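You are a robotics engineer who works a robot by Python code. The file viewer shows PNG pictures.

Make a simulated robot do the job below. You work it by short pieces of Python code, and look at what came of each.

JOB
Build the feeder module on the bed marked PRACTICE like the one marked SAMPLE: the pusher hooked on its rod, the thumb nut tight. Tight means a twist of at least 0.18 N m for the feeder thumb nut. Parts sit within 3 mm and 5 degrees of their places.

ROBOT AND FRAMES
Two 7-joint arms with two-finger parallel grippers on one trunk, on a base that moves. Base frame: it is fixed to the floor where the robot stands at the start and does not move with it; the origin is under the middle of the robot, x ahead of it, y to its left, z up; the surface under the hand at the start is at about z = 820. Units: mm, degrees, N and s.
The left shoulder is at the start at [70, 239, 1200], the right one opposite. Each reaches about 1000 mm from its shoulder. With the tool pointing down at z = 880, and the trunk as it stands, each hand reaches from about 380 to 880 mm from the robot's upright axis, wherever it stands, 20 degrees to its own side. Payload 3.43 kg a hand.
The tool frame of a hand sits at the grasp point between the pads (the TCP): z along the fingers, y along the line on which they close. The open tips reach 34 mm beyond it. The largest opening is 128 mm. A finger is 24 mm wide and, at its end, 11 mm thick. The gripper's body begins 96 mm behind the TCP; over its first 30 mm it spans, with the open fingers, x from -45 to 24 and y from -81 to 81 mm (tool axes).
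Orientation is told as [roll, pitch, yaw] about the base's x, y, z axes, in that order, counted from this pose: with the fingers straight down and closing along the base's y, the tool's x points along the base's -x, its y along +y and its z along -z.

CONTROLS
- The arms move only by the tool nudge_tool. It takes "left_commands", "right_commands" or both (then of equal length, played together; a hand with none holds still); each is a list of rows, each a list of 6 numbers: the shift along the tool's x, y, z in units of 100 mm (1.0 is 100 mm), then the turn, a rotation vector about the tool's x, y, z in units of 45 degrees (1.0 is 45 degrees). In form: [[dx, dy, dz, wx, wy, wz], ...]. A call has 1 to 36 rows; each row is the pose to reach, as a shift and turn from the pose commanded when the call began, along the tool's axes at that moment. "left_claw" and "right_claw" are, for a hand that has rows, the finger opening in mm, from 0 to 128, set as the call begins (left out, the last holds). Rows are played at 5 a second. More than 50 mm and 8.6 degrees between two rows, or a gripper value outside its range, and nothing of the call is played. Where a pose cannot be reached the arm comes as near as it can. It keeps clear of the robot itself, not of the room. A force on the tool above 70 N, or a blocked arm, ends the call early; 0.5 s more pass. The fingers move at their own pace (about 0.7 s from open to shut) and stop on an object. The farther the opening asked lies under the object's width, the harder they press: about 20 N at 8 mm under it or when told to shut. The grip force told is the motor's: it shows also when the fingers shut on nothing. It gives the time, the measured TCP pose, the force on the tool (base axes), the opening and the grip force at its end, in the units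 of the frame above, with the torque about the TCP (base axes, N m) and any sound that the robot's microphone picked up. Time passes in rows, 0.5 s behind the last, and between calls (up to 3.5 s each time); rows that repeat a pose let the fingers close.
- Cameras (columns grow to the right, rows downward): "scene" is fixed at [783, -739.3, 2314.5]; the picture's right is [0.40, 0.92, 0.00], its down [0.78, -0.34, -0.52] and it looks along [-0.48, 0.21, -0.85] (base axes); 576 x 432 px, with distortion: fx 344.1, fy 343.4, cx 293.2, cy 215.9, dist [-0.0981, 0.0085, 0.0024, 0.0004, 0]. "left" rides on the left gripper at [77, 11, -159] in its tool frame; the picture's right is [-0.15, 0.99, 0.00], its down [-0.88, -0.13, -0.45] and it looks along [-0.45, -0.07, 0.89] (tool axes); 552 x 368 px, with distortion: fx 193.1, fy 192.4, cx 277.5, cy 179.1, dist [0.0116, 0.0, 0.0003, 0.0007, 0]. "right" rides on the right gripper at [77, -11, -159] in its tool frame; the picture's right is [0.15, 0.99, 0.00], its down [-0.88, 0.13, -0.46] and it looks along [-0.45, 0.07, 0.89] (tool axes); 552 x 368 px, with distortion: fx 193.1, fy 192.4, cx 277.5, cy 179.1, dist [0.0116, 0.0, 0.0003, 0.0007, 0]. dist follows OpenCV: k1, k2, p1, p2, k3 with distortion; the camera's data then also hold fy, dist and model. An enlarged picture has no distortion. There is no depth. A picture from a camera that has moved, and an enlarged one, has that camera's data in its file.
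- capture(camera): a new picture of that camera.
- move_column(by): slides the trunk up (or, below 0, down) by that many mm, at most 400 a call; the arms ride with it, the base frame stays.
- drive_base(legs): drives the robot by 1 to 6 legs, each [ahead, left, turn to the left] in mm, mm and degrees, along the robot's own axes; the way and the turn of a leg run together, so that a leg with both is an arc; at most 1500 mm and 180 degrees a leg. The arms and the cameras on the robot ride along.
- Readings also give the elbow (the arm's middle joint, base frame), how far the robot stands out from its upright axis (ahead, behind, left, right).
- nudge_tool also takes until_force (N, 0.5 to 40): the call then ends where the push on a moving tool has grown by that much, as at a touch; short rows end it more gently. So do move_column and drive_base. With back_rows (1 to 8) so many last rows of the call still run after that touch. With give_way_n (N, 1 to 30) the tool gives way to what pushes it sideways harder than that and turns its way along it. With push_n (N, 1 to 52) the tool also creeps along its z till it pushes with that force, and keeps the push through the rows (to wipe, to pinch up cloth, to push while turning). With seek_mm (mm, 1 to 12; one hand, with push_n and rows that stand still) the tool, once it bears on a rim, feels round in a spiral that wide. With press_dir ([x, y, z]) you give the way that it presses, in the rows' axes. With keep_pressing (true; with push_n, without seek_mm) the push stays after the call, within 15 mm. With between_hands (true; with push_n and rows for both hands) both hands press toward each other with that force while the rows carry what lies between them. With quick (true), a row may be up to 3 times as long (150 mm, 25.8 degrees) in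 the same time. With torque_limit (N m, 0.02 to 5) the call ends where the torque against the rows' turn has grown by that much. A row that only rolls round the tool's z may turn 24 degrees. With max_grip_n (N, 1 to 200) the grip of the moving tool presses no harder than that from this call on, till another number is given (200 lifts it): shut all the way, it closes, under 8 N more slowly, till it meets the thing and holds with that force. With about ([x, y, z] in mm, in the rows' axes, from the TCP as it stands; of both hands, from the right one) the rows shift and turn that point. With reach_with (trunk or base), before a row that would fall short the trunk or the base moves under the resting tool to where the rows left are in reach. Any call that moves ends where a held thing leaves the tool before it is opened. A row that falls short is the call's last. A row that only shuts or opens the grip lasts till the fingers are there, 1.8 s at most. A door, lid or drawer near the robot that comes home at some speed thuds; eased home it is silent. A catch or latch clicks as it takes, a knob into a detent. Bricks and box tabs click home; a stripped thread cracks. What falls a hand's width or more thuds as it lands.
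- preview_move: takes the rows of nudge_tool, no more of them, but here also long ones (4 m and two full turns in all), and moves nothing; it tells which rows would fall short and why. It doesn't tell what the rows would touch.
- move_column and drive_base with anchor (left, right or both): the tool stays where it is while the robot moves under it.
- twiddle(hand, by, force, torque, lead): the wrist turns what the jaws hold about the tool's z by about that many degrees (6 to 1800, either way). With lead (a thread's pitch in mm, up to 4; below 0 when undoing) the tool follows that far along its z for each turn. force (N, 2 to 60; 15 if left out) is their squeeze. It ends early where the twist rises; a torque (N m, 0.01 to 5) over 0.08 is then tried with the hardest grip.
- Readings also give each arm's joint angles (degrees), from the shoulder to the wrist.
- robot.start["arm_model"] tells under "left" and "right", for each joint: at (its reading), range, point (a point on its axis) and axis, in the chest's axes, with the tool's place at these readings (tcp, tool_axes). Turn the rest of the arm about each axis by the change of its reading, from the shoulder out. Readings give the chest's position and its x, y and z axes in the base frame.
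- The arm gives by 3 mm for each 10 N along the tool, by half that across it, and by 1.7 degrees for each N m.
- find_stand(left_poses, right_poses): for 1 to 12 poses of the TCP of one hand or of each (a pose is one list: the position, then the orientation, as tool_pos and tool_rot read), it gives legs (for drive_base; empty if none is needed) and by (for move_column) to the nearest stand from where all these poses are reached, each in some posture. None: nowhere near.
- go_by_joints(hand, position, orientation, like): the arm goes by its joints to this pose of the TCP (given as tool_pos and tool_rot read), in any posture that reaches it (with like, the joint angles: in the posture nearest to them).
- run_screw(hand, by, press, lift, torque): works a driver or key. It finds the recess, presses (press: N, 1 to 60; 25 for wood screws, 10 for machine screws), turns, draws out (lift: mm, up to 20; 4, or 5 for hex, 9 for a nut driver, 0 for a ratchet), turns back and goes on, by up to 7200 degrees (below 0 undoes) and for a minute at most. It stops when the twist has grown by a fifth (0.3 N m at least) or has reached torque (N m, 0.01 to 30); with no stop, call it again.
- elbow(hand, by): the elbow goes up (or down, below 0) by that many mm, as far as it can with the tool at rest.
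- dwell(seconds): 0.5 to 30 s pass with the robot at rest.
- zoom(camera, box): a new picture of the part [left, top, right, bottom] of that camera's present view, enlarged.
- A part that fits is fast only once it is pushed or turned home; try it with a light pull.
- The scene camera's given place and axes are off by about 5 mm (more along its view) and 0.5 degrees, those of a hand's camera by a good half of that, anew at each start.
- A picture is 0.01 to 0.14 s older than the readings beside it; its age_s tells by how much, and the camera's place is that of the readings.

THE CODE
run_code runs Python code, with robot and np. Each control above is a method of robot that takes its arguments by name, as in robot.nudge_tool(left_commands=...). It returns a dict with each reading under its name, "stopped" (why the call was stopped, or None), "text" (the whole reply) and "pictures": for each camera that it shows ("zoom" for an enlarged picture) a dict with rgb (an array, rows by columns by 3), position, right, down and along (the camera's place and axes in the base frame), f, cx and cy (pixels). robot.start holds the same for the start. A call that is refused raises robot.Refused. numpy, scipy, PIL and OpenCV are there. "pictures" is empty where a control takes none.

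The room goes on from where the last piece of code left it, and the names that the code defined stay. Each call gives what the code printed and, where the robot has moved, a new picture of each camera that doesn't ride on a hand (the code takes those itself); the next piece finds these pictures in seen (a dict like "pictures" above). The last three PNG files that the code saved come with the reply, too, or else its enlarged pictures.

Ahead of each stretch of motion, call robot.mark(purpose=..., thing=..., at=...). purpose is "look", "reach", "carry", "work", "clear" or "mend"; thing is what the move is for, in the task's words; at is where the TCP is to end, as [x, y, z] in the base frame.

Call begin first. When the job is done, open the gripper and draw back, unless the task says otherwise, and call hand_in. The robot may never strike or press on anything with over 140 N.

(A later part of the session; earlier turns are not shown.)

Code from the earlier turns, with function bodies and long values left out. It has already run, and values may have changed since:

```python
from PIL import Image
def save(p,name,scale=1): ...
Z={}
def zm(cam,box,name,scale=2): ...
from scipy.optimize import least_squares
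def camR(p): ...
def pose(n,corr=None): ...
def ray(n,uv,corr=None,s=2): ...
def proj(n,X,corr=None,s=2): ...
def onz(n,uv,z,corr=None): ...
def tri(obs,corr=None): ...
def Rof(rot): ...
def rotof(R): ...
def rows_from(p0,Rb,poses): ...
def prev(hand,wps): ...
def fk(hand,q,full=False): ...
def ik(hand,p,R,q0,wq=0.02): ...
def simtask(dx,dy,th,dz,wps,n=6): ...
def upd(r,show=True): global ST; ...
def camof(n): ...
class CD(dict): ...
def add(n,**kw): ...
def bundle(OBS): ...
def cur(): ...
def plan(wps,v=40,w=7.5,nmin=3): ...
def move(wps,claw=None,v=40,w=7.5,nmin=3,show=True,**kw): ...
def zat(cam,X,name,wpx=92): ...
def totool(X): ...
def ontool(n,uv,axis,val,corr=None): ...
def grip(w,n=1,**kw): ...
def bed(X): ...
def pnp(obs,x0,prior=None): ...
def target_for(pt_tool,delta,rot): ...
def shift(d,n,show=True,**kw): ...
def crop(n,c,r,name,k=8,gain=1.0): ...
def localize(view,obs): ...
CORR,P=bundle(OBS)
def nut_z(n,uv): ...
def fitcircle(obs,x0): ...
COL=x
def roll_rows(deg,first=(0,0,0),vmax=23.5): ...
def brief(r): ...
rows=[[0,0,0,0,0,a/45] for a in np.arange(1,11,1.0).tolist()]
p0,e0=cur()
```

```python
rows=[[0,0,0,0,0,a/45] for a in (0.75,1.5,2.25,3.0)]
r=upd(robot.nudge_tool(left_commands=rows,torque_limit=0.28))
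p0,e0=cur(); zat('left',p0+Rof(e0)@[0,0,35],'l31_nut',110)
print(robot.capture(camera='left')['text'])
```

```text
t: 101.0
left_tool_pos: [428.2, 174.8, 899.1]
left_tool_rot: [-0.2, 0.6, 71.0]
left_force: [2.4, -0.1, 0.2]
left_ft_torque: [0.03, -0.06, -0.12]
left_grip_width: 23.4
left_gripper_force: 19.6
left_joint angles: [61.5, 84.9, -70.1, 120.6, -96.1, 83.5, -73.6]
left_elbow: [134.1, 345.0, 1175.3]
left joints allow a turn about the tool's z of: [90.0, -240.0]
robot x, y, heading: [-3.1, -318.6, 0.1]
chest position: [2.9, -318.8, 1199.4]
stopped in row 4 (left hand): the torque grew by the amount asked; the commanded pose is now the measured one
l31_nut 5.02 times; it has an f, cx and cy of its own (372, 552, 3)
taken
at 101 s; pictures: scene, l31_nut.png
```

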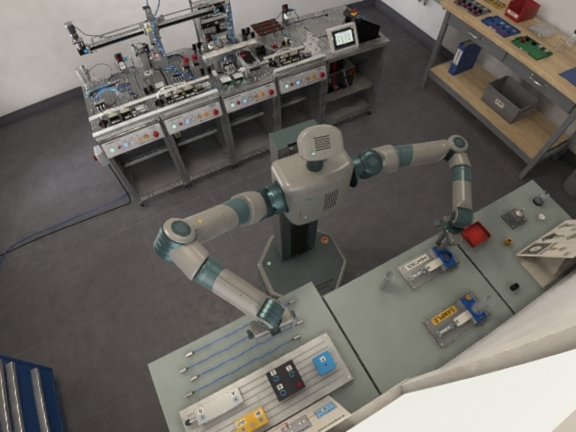

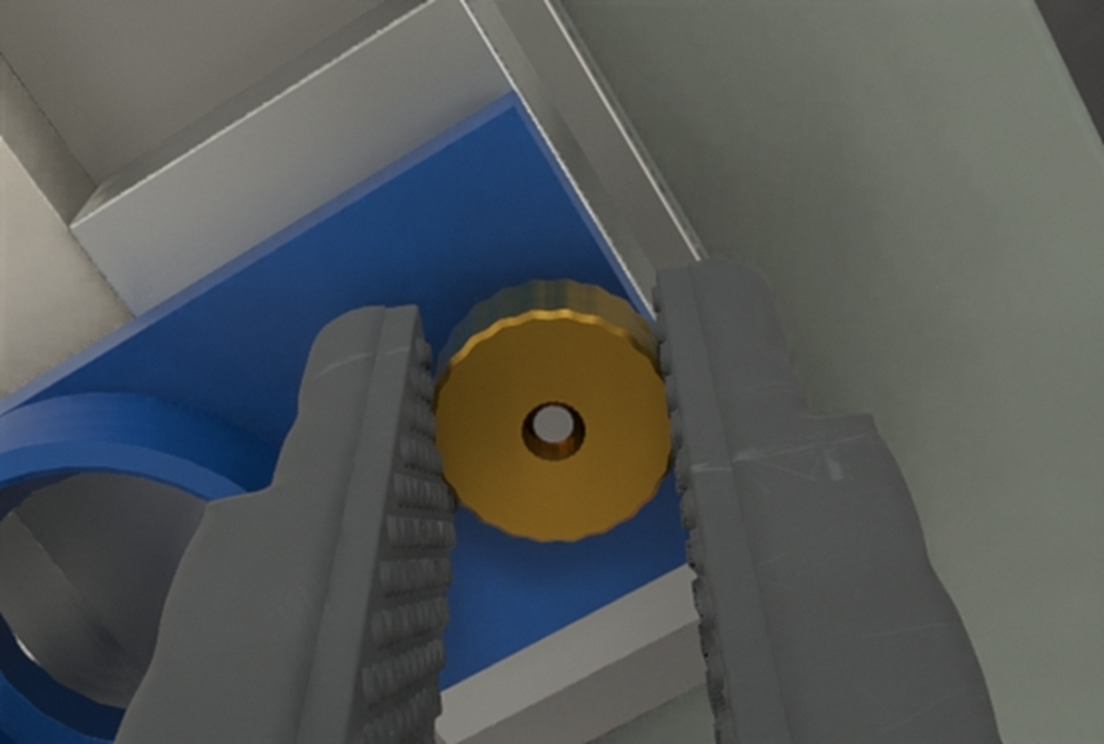

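```python
from scipy.ndimage import map_coordinates
info={'l28':((543.5,421.5),(63,200),(516,93),73.3),'l29':((563,423),(82,206),(532,95),72.7),'l30':((553.5,427),(74,212),(521,100),72.2),'l31':((553.5,431),(71,226),(513,105),71.0)}
for v,(c,a2,hc1,yw) in info.items():
    n=v+'_nut'; C=onz(n,c,875); A=onz(n,a2,848.8); ref=np.arctan2(*(A-C)[[1,0]])
    im=np.array(Image.open(n+'.png')).astype(float); g=im[...,0]-im[...,2]
    th=np.radians(np.arange(20,125,0.25)); rr=np.arange(11.5,14,0.05)
    X=C+np.stack([np.outer(np.cos(th),rr),np.outer(np.sin(th),rr),np.zeros((len(th),len(rr)))],-1); uv=proj(n,X)
    s=map_coordinates(g,[uv[...,1],uv[...,0]],order=1); s=(s-s[:,-5:].mean(1,keepdims=True))/(s[:,:5].mean(1,keepdims=True)-s[:,-5:].mean(1,keepdims=True)); s=s.sum(1); s-=np.polyval(np.polyfit(th,s,3),th)
    F=(s*np.hanning(len(s))*np.exp(-24j*(th-ref))).sum(); print(v,'hand',yw,'nut phase deg',round(-np.degrees(np.angle(F))/24,2),round(abs(F)))
o,d=ray('l31_nut',(553.5,431)); o2,d2=ray('l31_nut',(553.5,423.5)); st=o2+d2*(871.93-o2[2])/d2[2]; s=(st[:2]-o[:2])@d[:2]/(d[:2]@d[:2]); print('nut top',o+s*d,'sample',P['s_nut'])
```

```text
l28 hand 73.3 nut phase deg -4.44 220
l29 hand 72.7 nut phase deg -5.61 205
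l30 hand 72.2 nut phase deg -5.27 219
l31 hand 71.0 nut phase deg -6.01 214
nut top [429.69 176.53 873.97] sample [691.25 142.48 875.29]
at 101 s; pictures: none, as the robot has not moved
```

```python
robot.mark(purpose="clear",thing="feeder thumb nut",at=[428.2,174.8,925])
p0,e0=cur()
rows=rows_from(p0,Rof(e0),[(p0+[0,0,z],Rof(e0)) for z in (0,0,6,18,32)])
r=upd(robot.nudge_tool(left_commands=rows,left_claw=31),False); brief(r)
tb=(P['tube_top']+P['tube_bot'])/2; print(P['tube_top'],P['tube_bot'])
if not r['stopped']:
    robot.mark(purpose="reach",thing="clear tube",at=[tb[0],tb[1],948])
    wps=[[440,90,1005,0,0,71],[465,-110,1022,0,0,71],[tb[0],tb[1],1003,0,0,71]]
    rows,T=plan(wps); print(robot.preview_move(left_commands=rows)['text']); print(T[:,:3])
    r=move(wps,claw=72)
    zat('left',P['tube_top']-[0,0,30],'l32_tube',170)
    zat('scene',[485,160,850],'s_prac4',96)
```

```text
{'t': 102.8, 'stopped': None, 'left_tool_pos': [429.0, 176.3, 930.9], 'left_tool_rot': [-0.1, 0.6, 71.6], 'left_force': [0.5, 0.3, 0.3], 'left_ft_torque': [-0.01, 0.0, -0.01], 'left_grip_width': 30.4, 'left_gripper_force': 0.2} -73.2 []
[ 472.44 -154.34  953.82] [ 472.51 -154.34  820.31]
every row is in reach
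[[ 430.18  167.09  942.51]
 [ 432.63  147.97  965.13]
 [ 436.08  120.96  990.33]
 [ 440.29   87.67 1005.44]
 [ 444.72   51.23 1011.21]
 [ 449.04   14.58 1015.51]
 [ 453.42  -22.18 1018.68]
 [ 457.99  -59.   1020.82]
 [ 462.94  -95.81 1021.9 ]
 [ 467.66 -126.75 1018.12]
 [ 470.85 -145.23 1008.21]
 [ 472.47 -154.34 1003.  ]]
12 rows; stopped: None
t: 106.4
left_tool_pos: [470.5, -156.0, 1004.0]
left_tool_rot: [-0.2, 0.0, 70.8]
left_force: [-0.3, -0.3, 0.8]
left_ft_torque: [0.01, -0.01, 0.04]
left_grip_width: 72.4
left_gripper_force: 0.2
left_joint angles: [88.0, 40.5, -79.3, 127.5, -85.9, 98.2, -22.3]
left_elbow: [416.2, 177.1, 1191.1]
left joints allow a turn about the tool's z of: [150.0, -190.0]
robot x, y, heading: [-3.1, -318.6, 0.1]
chest position: [4.6, -320.0, 1196.0]
l32_tube 3.26 times; it has an f, cx and cy of its own (372, 552, 3)
s_prac4 5.61 times; it has an f, cx and cy of its own (435, 576, 3)
at 106 s; pictures: scene, l32_tube.png, s_prac4.png
```

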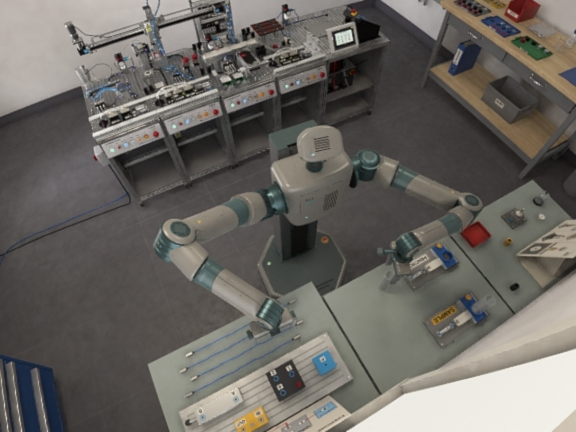

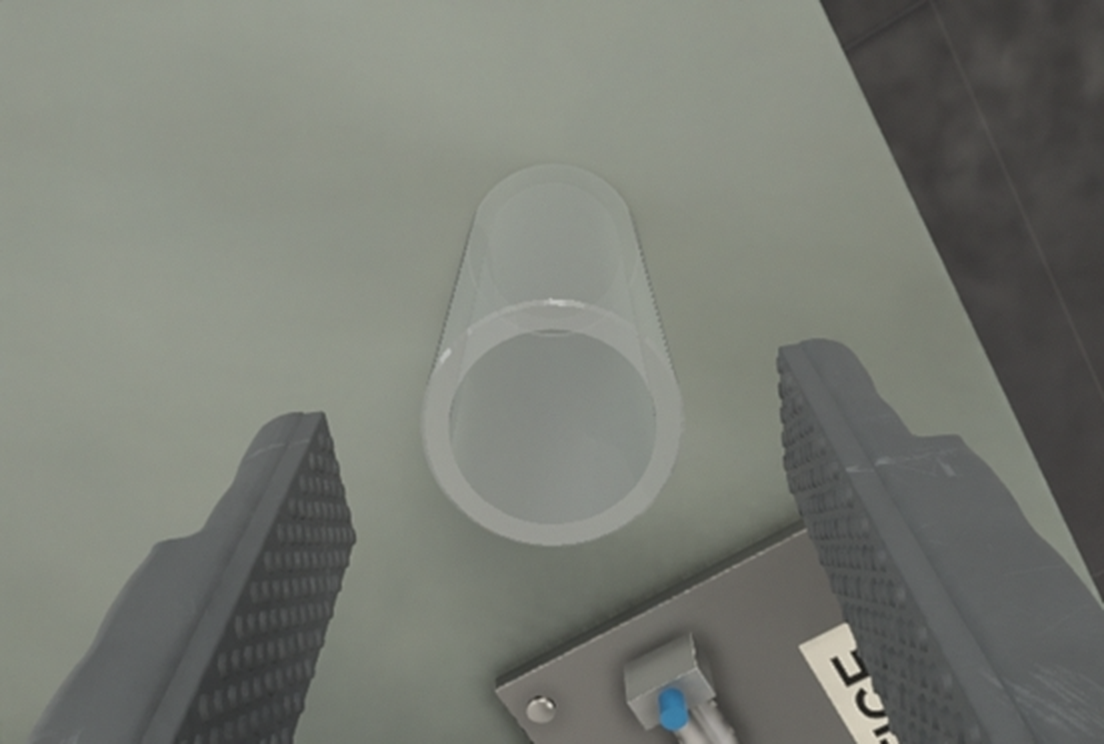

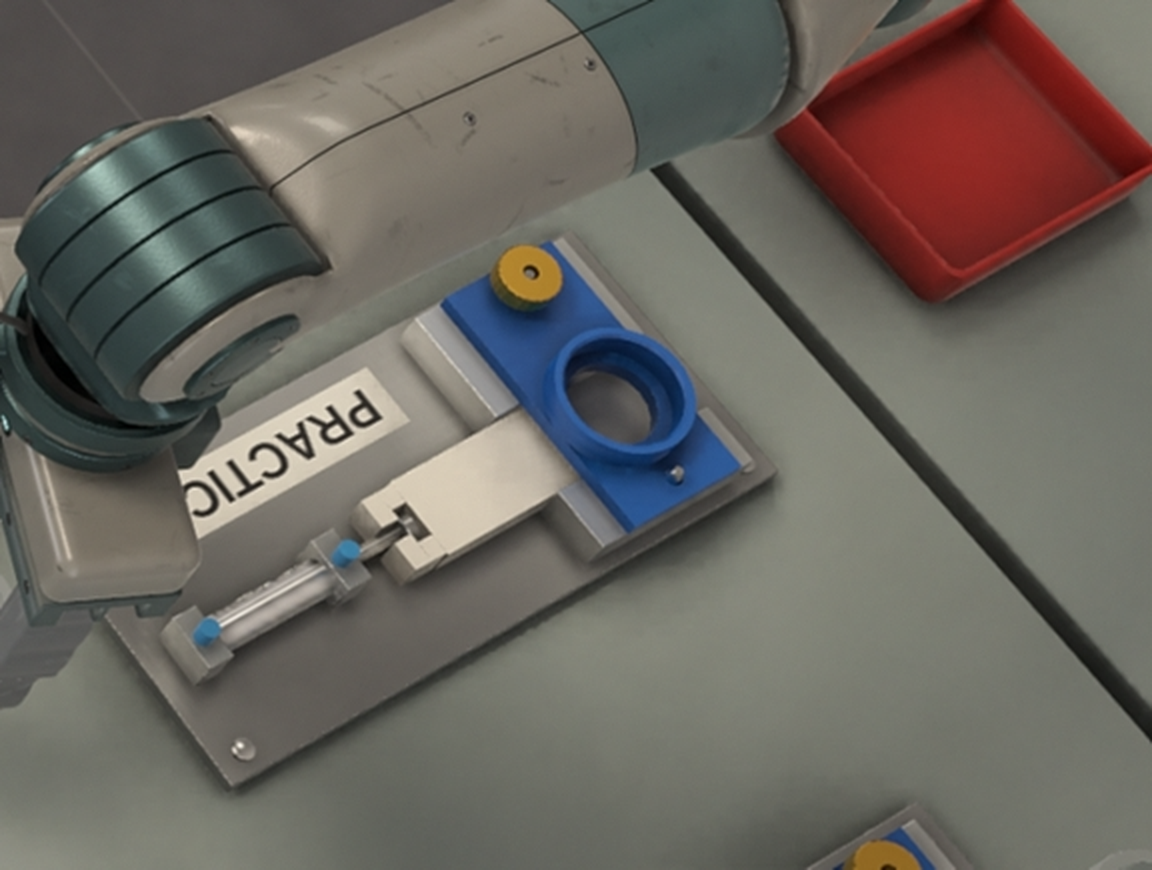

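```python
def circ(n,uvs,z):
    X=np.array([onz(n,uv,z)[:2] for uv in uvs]); s=least_squares(lambda x:np.linalg.norm(X-x[:2],axis=1)-x[2],np.r_[X.mean(0),23]); return s.x
c=circ('l32_tube',[(423,425),(683,425),(553,546),(553,299)],953.8); print('top',c)
print('bottom',circ('l32_tube',[(553,163),(474,212),(631,210),(500,179),(605,180)],820.5))
print('collar bore',circ('l22_bed',[(393,155),(638,158),(516,25),(520,291)],868))
r=move([[c[0]-0.6,c[1]-0.6,945,0,0,70.9]],v=20)
zat('left',P['tube_top']-[0,0,40],'l33_tube',190)
```

```text
top [ 472.65 -154.01   23.2 ]
bottom [ 473.02 -153.88   23.99]
collar bore [487.53 179.15  24.1 ]
6 rows; stopped: None
t: 108.0
left_tool_pos: [472.2, -154.3, 944.9]
left_tool_rot: [0.0, 0.1, 70.7]
left_force: [0.6, -0.1, -0.2]
left_ft_torque: [-0.01, -0.01, 0.01]
left_grip_width: 72.4
left_gripper_force: 0.2
left_joint angles: [81.9, 41.1, -82.5, 127.5, -93.7, 95.4, -23.7]
left_elbow: [412.6, 178.9, 1151.8]
left joints allow a turn about the tool's z of: [140.0, -190.0]
robot x, y, heading: [-3.1, -318.6, 0.1]
chest position: [4.6, -319.9, 1196.0]
l33_tube 2.91 times; it has an f, cx and cy of its own (372, 552, 3)
at 108 s; pictures: scene, l33_tube.png
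```

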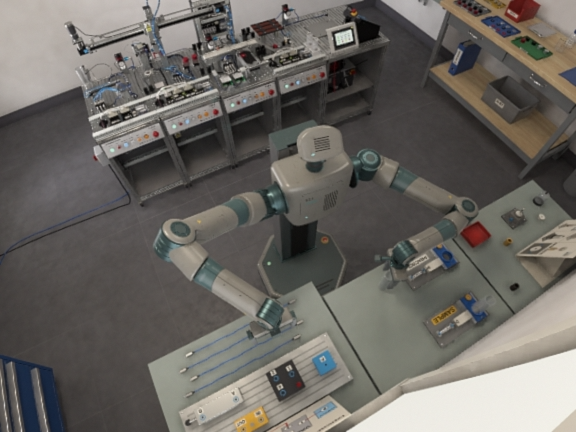

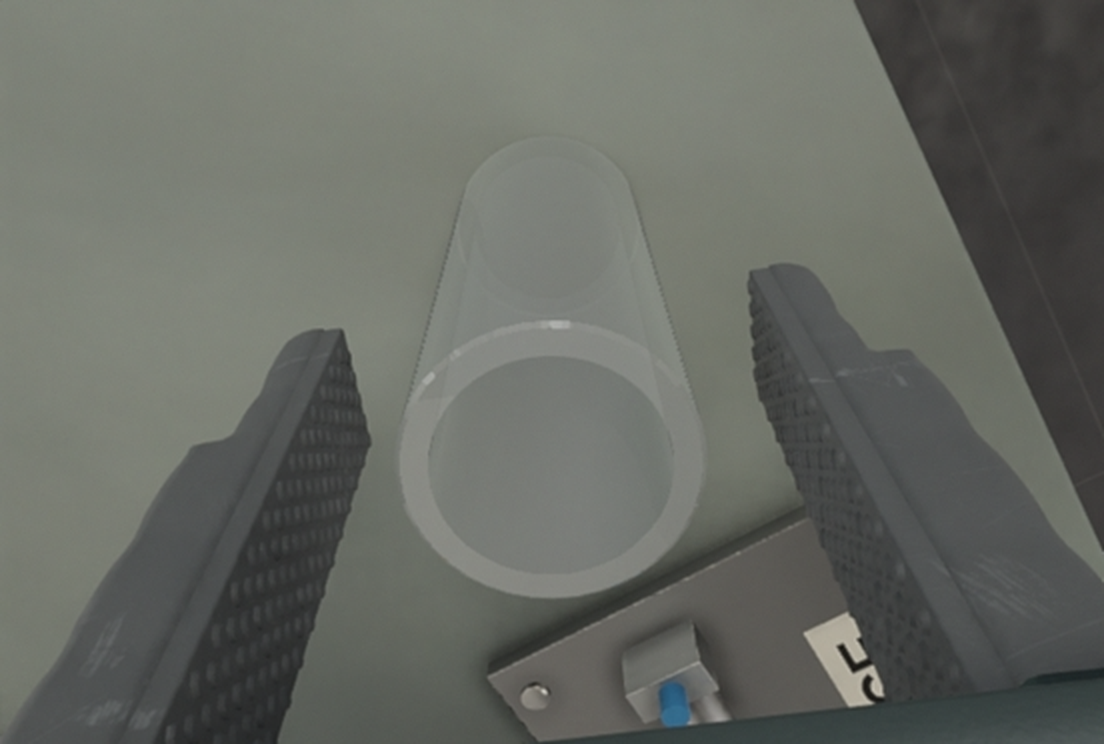

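```python
r=grip(36)
p0,e0=cur()
zat('left',P['tube_top']-[0,0,40],'l34_tube',190)
TB=totool([472.6,-154.1,820.6]); print(TB)
if 42<r['left_grip_width']<49:
    t=np.r_[COL[:2],879]-Rof(e0)@TB
    robot.mark(purpose="carry",thing="clear tube",at=[t[0],t[1],980])
    wps=[[473,-145,995,*e0],[479,0,1035,*e0],[486,155,1030,*e0],[*t,*e0]]
    rows,T=plan(wps); print(robot.preview_move(left_commands=rows)['text'])
    r=move(wps)
    p0,e0=cur()
    zat('left',p0+Rof(e0)@[0,0,31],'l35_tube',190)
    zat('left',p0+Rof(e0)@TB,'l35_bot',92)
```

```text
stopped: None
t: 108.6
left_tool_pos: [472.3, -154.4, 944.8]
left_tool_rot: [0.1, 0.1, 70.7]
left_force: [1.2, 0.6, -0.5]
left_mean force: [-0.27, 0.06, 0.07]
left_ft_torque: [0.02, 0.04, -0.01]
left_grip_width: 46.2
left_gripper_force: 19.5
left_joint angles: [81.9, 41.0, -82.5, 127.4, -93.6, 95.4, -23.7]
left_elbow: [410.5, 178.7, 1152.0]
left joints allow a turn about the tool's z of: [140.0, -190.0]
robot x, y, heading: [-3.1, -318.6, 0.1]
chest position: [4.6, -319.9, 1196.0]
l34_tube 2.91 times; it has an f, cx and cy of its own (372, 552, 3)
[ -0.6  -0.4 124.2]
every row is in reach
13 rows; stopped: None
t: 112.7
left_tool_pos: [485.1, 179.2, 1003.0]
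left_tool_rot: [0.1, 0.1, 70.7]
left_force: [0.4, 0.8, -0.4]
left_ft_torque: [-0.05, 0.04, 0.01]
left_grip_width: 46.2
left_gripper_force: 20.1
left_joint angles: [82.6, 78.5, -74.8, 112.0, -88.4, 97.9, -76.0]
left_elbow: [187.5, 333.7, 1194.5]
left joints allow a turn about the tool's z of: [90.0, -240.0]
robot x, y, heading: [-3.1, -318.6, 0.1]
chest position: [4.2, -318.7, 1199.9]
l35_tube 2.91 times; it has an f, cx and cy of its own (372, 552, 3)
l35_bot 5.99 times; it has an f, cx and cy of its own (372, 552, 3)
at 113 s; pictures: scene, l34_tube.png, l35_tube.png, l35_bot.png
```

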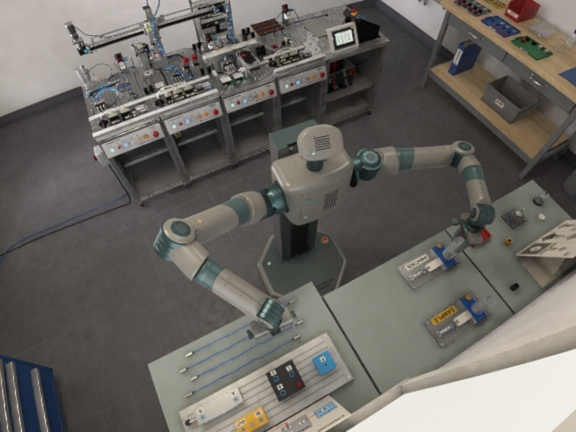

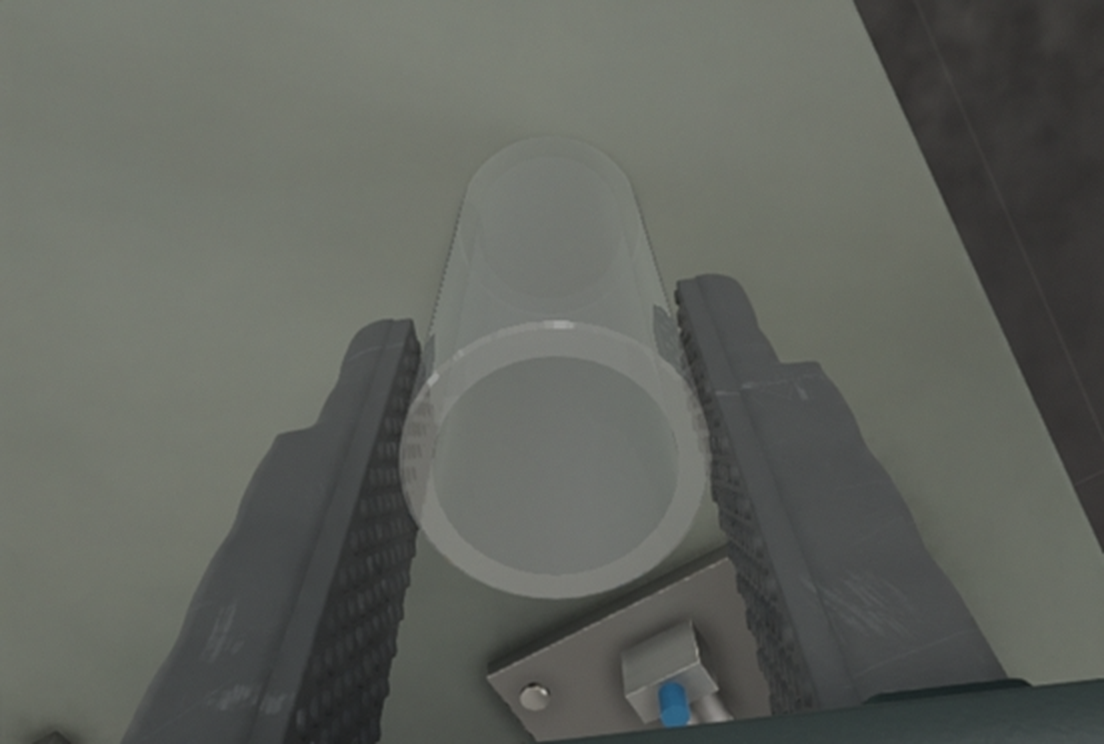

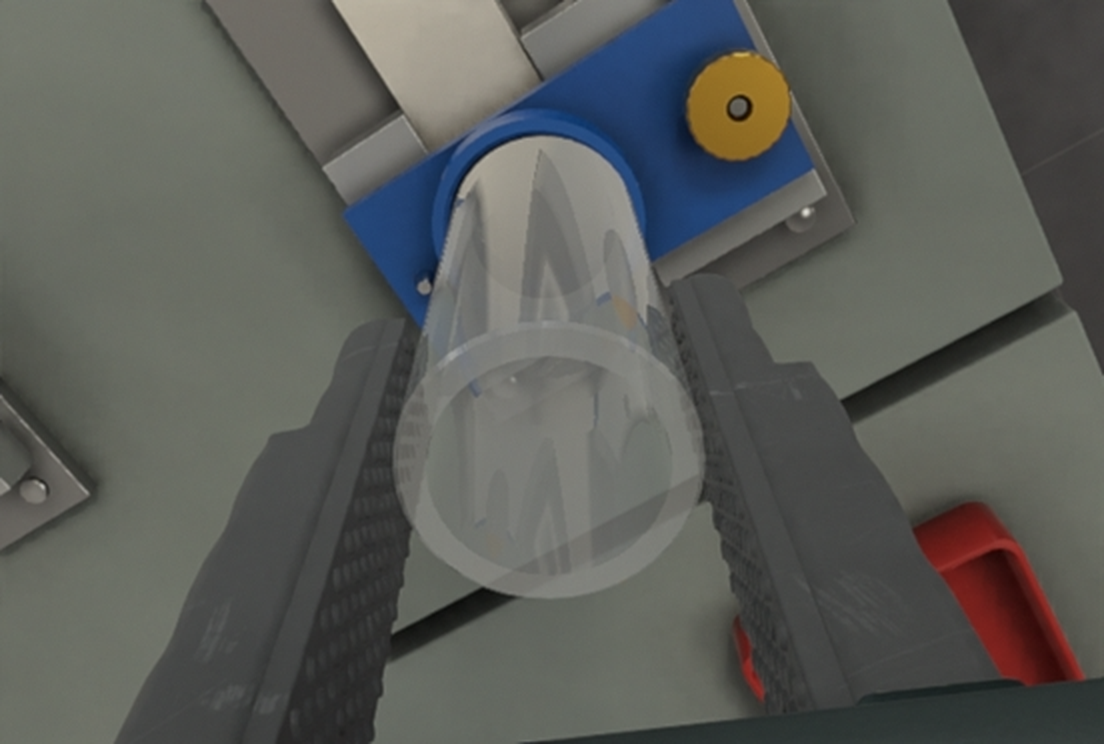

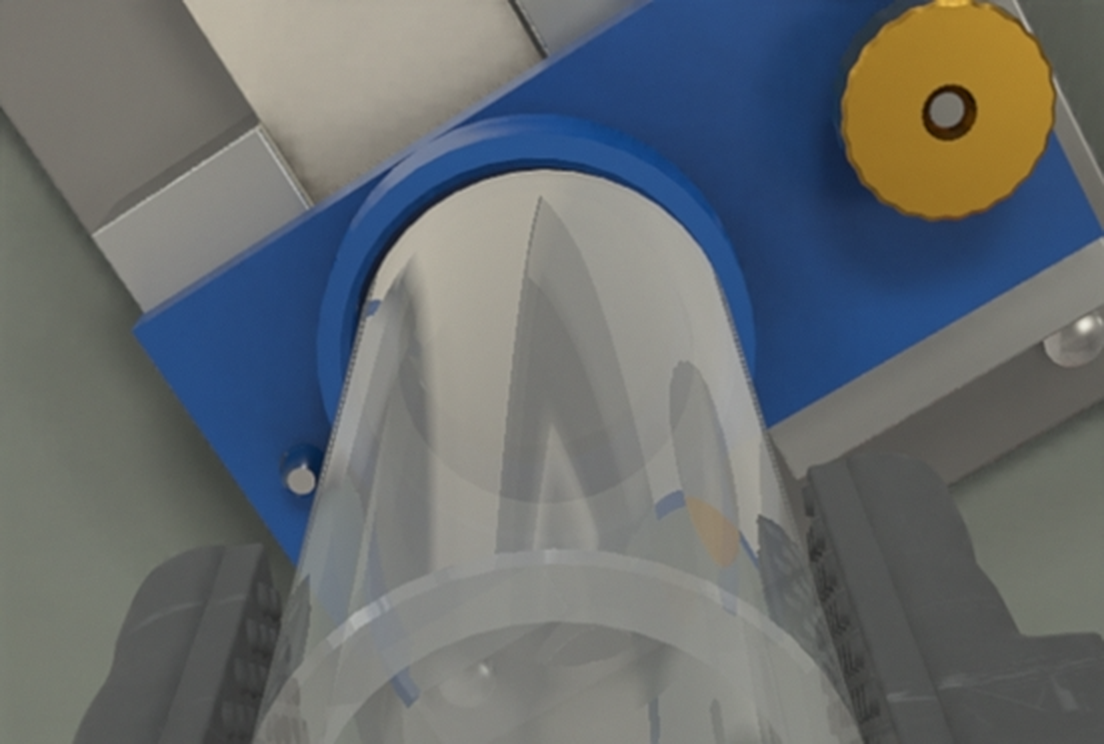

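```python
localize('l35',[('l35_bot','p_B1',(259,126)),('l35_bot','p_B2',(92,236)),('l35_bot','p_stud',(947,109)),('l35_bot','p_pin',(300,480)),('l35_tube','p_A2',(521,41)),('l35_tube','p_A4',(827,194))])
def tube_edge(n,zb,guess):
    im=Z[n]['rgb'].astype(float); g=im[...,0]; o,_=pose(n); a0=np.arctan2(*(o[:2]-guess)[::-1])
    th=a0+np.radians(np.arange(-62,63,4)); rr=np.arange(18,28,0.05); pts=[]
    for a in th:
        X=np.stack([guess[0]+rr*np.cos(a),guess[1]+rr*np.sin(a),np.full_like(rr,zb)],1); uv=proj(n,X,s=1); s=map_coordinates(g,[uv[:,1],uv[:,0]],order=1)
        i=np.argmax(s<75); 
        if i>0: pts.append(X[i,:2])
    pts=np.array(pts); s=least_squares(lambda x:np.r_[np.linalg.norm(pts-x[:2],axis=1)-x[2],(x[2]-23.3)*3],np.r_[guess,23.3],loss='soft_l1',f_scale=.2); return s.x,np.abs(s.fun).max()
p0,e0=cur(); o,_=pose('l35_bot'); o2,_=pose('l35_bot',CD({'Ml':CORR['Ml']})); b=p0+o-o2+Rof(e0)@TB; print(b)
tc,e=tube_edge('l35_bot',b[2]+0.6,b[:2]); print(tc,e,bed(np.r_[tc[:2],0]))
cc=circ('l35_bot',[(317,345),(755,345),(535,132),(372,203),(693,196)],869.3); print(cc,bed(np.r_[cc[:2],0]))
print('top',circ('l35_tube',[(394,460),(706,460),(550,599),(550,321)],b[2]+133.2))
```

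```text
view [ 0.25  0.11  1.08 -0.01  0.04 -0.03] 4.026046452807066
[485.46 180.14 877.89]
[485.07 178.46  23.35] 0.1481981549837812 [-1.   58.66  0.  ]
[487.02 179.66  28.  ] [ 1.04 59.72  0.  ]
top [484.98 179.02  23.32]
at 113 s; pictures: none, as the robot has not moved
```

```python
r=shift([2.0,1.0,-6.5],3,show=False); brief(r)
p0,e0=cur()
zat('left',p0+Rof(e0)@TB,'l36_bot',92)
```

```text
stopped: None
{'t': 113.6, 'stopped': None, 'left_tool_pos': [487.4, 180.8, 997.1], 'left_tool_rot': [0.0, 0.2, 70.7], 'left_force': [-0.8, -0.5, -0.6], 'left_ft_torque': [0.02, -0.02, 0.01], 'left_grip_width': 46.2, 'left_gripper_force': 20.1} -76.3 []
l36_bot 5.99 times; it has an f, cx and cy of its own (372, 552, 3)
at 114 s; pictures: scene, l36_bot.png
```

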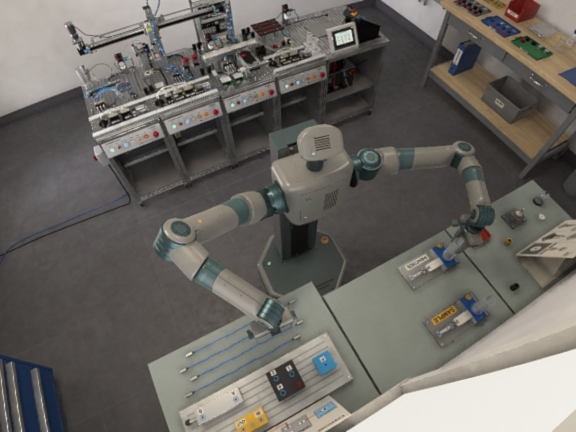

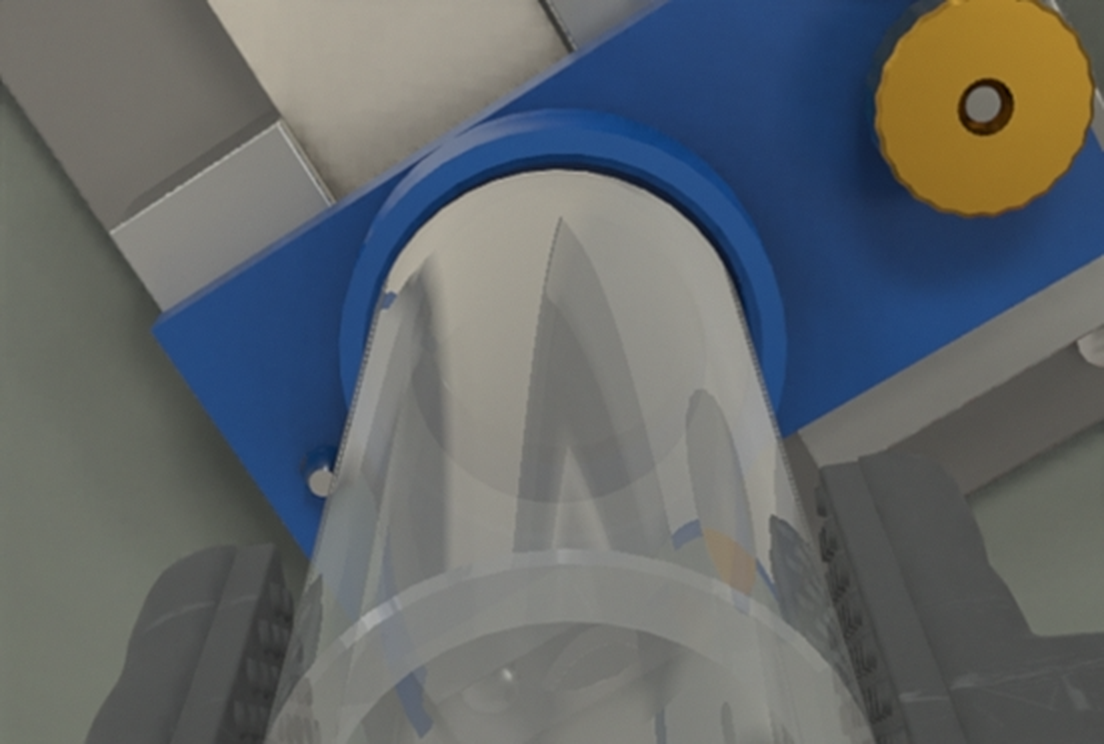

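```python
p0,e0=cur(); b=p0+Rof(e0)@TB
tc,e=tube_edge('l36_bot',b[2]+0.2,b[:2]); cc=circ('l36_bot',[(339,345),(787,345),(563,127),(394,201),(725,193)],869.8); print(tc,cc,e)
robot.mark(purpose="work",thing="clear tube",at=[487.4,180.8,980])
r=shift([0,0,-20.5],7,until_force=10)
p0,e0=cur()
zat('left',p0+Rof(e0)@TB,'l37_bot',92)
zat('left',p0+Rof(e0)@[0,0,31],'l37_tube',190)
```

```text
[486.11 179.86  23.34] [485.71 180.52  28.06] 0.1278822362304446
stopped: None
t: 115.3
left_tool_pos: [487.4, 179.7, 982.3]
left_tool_rot: [0.0, 0.0, 70.7]
left_force: [0.3, -0.5, 6.8]
left_ft_torque: [0.1, 0.09, -0.03]
left_grip_width: 46.2
left_gripper_force: 20.0
left_joint angles: [80.3, 78.5, -75.6, 111.8, -90.2, 95.1, -76.4]
left_elbow: [186.5, 333.8, 1189.5]
left joints allow a turn about the tool's z of: [90.0, -240.0]
robot x, y, heading: [-3.1, -318.6, 0.1]
chest position: [3.9, -319.4, 1198.9]
l37_bot 5.99 times; it has an f, cx and cy of its own (372, 552, 3)
l37_tube 2.91 times; it has an f, cx and cy of its own (372, 552, 3)
at 115 s; pictures: scene, l37_bot.png, l37_tube.png
```

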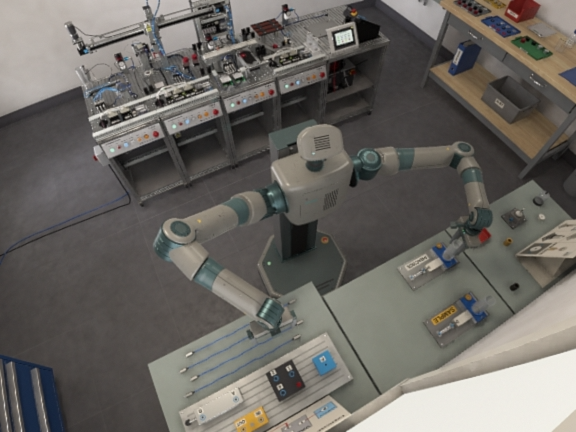

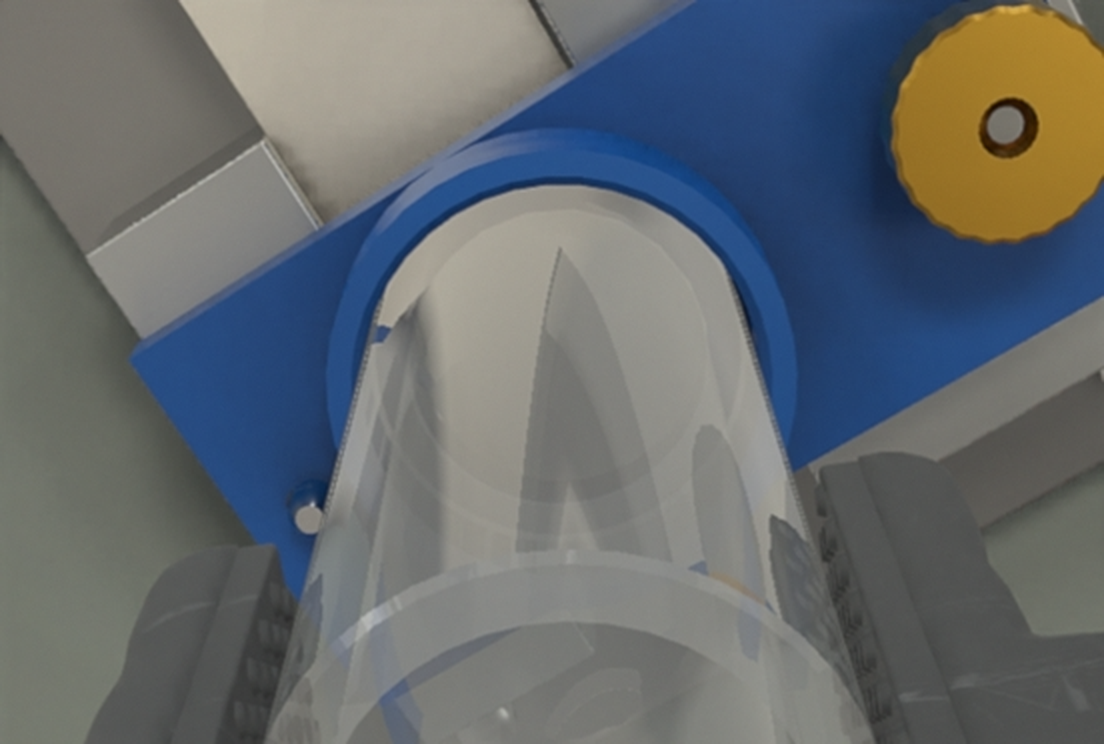

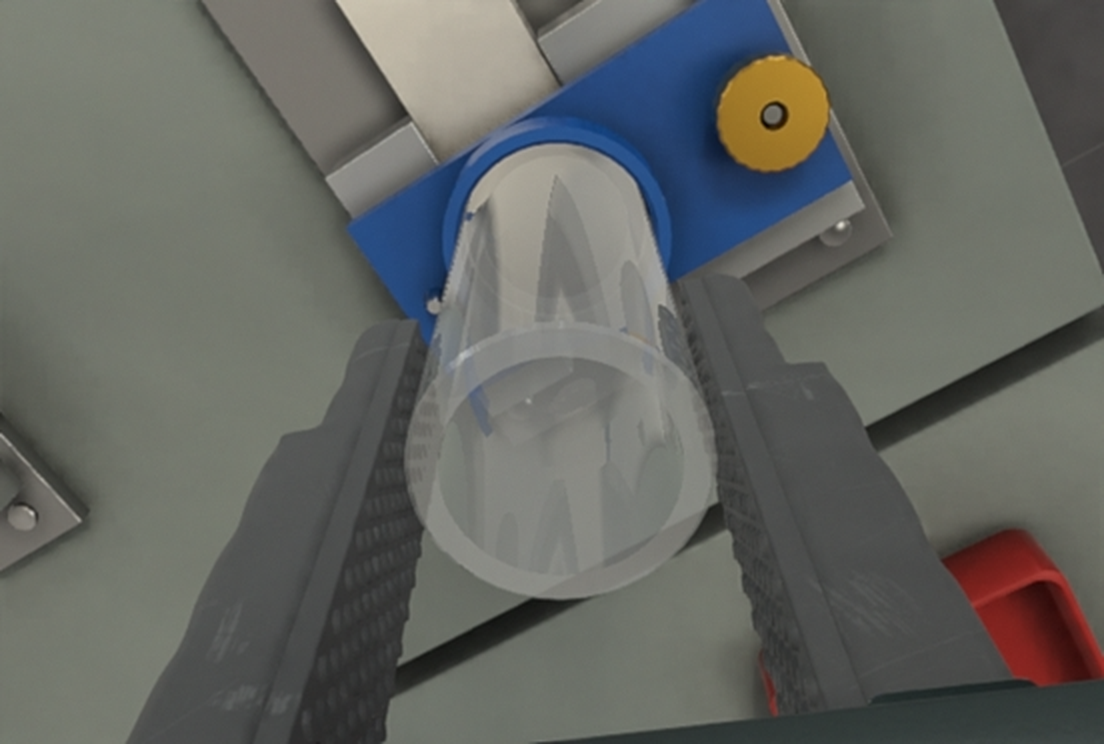

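```python
localize('l37',[('l37_bot','p_B1',(264,139)),('l37_bot','p_B2',(87,257)),('l37_bot','p_stud',(1005,125)),('l37_bot','p_pin',(309,520)),('l37_tube','p_A2',(538,41)),('l37_tube','p_A4',(865,205)),('l37_tube','p_A3',(686,298))][:6])
p0,e0=cur(); o,_=pose('l37_bot'); o2,_=pose('l37_bot',CD({'Ml':CORR['Ml']})); b=p0+o-o2+Rof(e0)@TB; print('tube foot',b,'top',b[2]+133.2)
print('sample top',tri([('s_sample',(843,317)),('r_sample',(824,638))]),'loose tube',P['tube_top'],P['tube_bot'], 'sample holder',P['s_hold1'],P['s_A1'])
```

```text
view [-0.41  0.15  0.75 -0.03 -0.06 -0.04] 5.872008246059863
tube foot [488.56 180.36 857.5 ] top 990.699364984258
sample top (array([749.05, 147.43, 990.1 ]), array([0.62, 0.62])) loose tube [ 472.44 -154.34  953.82] [ 472.51 -154.34  820.31] sample holder [682.37 114.04 855.37] [682.42 102.32 848.4 ]
at 115 s; pictures: none, as the robot has not moved
```

```python
r=shift([0,0,-3],2,until_force=12)
p0,e0=cur()
zat('left',p0+Rof(e0)@TB,'l38_bot',92)
```

```text
stopped: None
t: 116.0
left_tool_pos: [487.4, 179.6, 982.2]
left_tool_rot: [0.0, 0.0, 70.7]
left_force: [-0.3, 1.3, 13.6]
left_ft_torque: [0.07, 0.14, -0.01]
left_grip_width: 46.2
left_gripper_force: 19.9
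left_joint angles: [80.2, 78.4, -75.6, 111.6, -90.2, 95.1, -76.5]
left_elbow: [186.5, 333.8, 1189.5]
left joints allow a turn about the tool's z of: [90.0, -240.0]
robot x, y, heading: [-3.1, -318.6, 0.1]
chest position: [3.6, -319.5, 1200.2]
l38_bot 5.99 times; it has an f, cx and cy of its own (372, 552, 3)
at 116 s; pictures: scene, l38_bot.png
```

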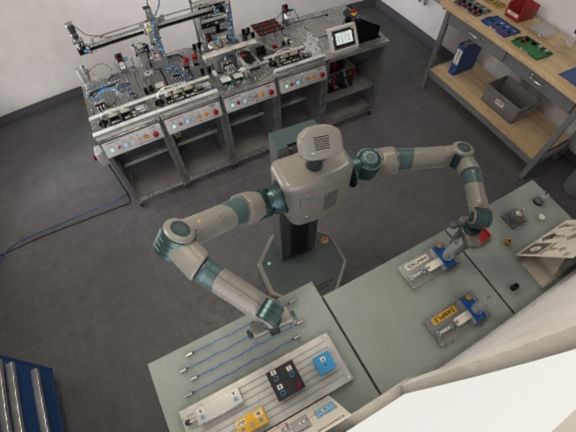

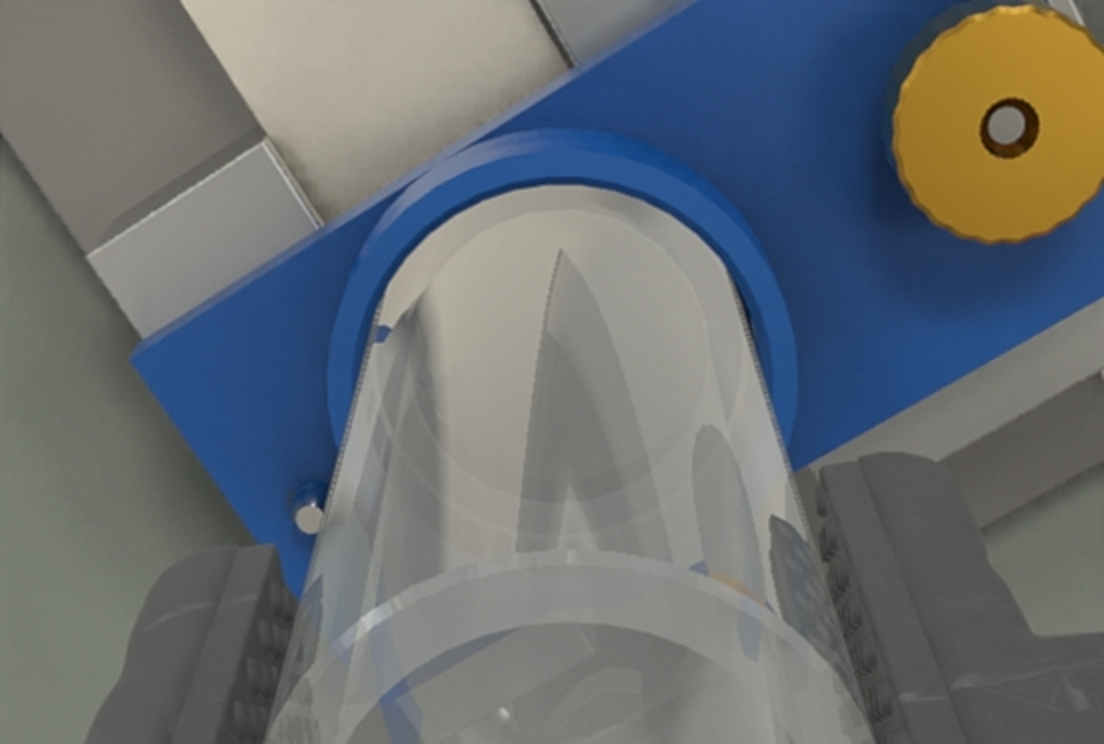

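```python
robot.mark(purpose="clear",thing="clear tube",at=[470,280,1160])
p0,e0=cur()
r=upd(robot.nudge_tool(left_commands=rows_from(p0,Rof(e0),[(p0+[0,0,z],Rof(e0)) for z in (4,6)]),left_claw=76),False); brief(r)
assert r['left_grip_width']>60
r=move([[487.4,179.6,1020,0,0,70.7],[487,181,1065,0,0,70.7],[470,280,1160,0,0,70.7]])
zat('scene',[487,140,880],'s_fin',96)
zat('scene',[750,108,880],'s_fins',96)
zat('left',[615,120,870],'l39_all',260)
```

```text
{'t': 117.1, 'stopped': None, 'left_tool_pos': [486.5, 179.3, 979.9], 'left_tool_rot': [0.1, 0.1, 70.7], 'left_force': [-0.2, 0.5, 0.4], 'left_ft_torque': [0.0, 0.01, -0.01], 'left_grip_width': 75.8, 'left_gripper_force': 0.1} -76.3 []
8 rows; stopped: None
t: 119.3
left_tool_pos: [470.5, 281.8, 1158.2]
left_tool_rot: [0.0, 0.1, 70.7]
left_force: [0.1, 0.9, 0.0]
left_ft_torque: [-0.04, 0.05, -0.03]
left_grip_width: 75.8
left_gripper_force: 0.0
left_joint angles: [117.3, 79.4, -91.1, 94.4, -82.6, 115.1, -92.8]
left_elbow: [164.5, 334.9, 1248.1]
left joints allow a turn about the tool's z of: [80.0, -260.0]
robot x, y, heading: [-3.1, -318.6, 0.1]
chest position: [4.4, -318.9, 1198.6]
s_fin 5.61 times; it has an f, cx and cy of its own (435, 576, 3)
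s_fins 5.35 times; it has an f, cx and cy of its own (435, 576, 3)
l39_all 2.15 times; it has an f, cx and cy of its own (372, 552, 3)
at 119 s; pictures: scene, s_fin.png, s_fins.png, l39_all.png
```

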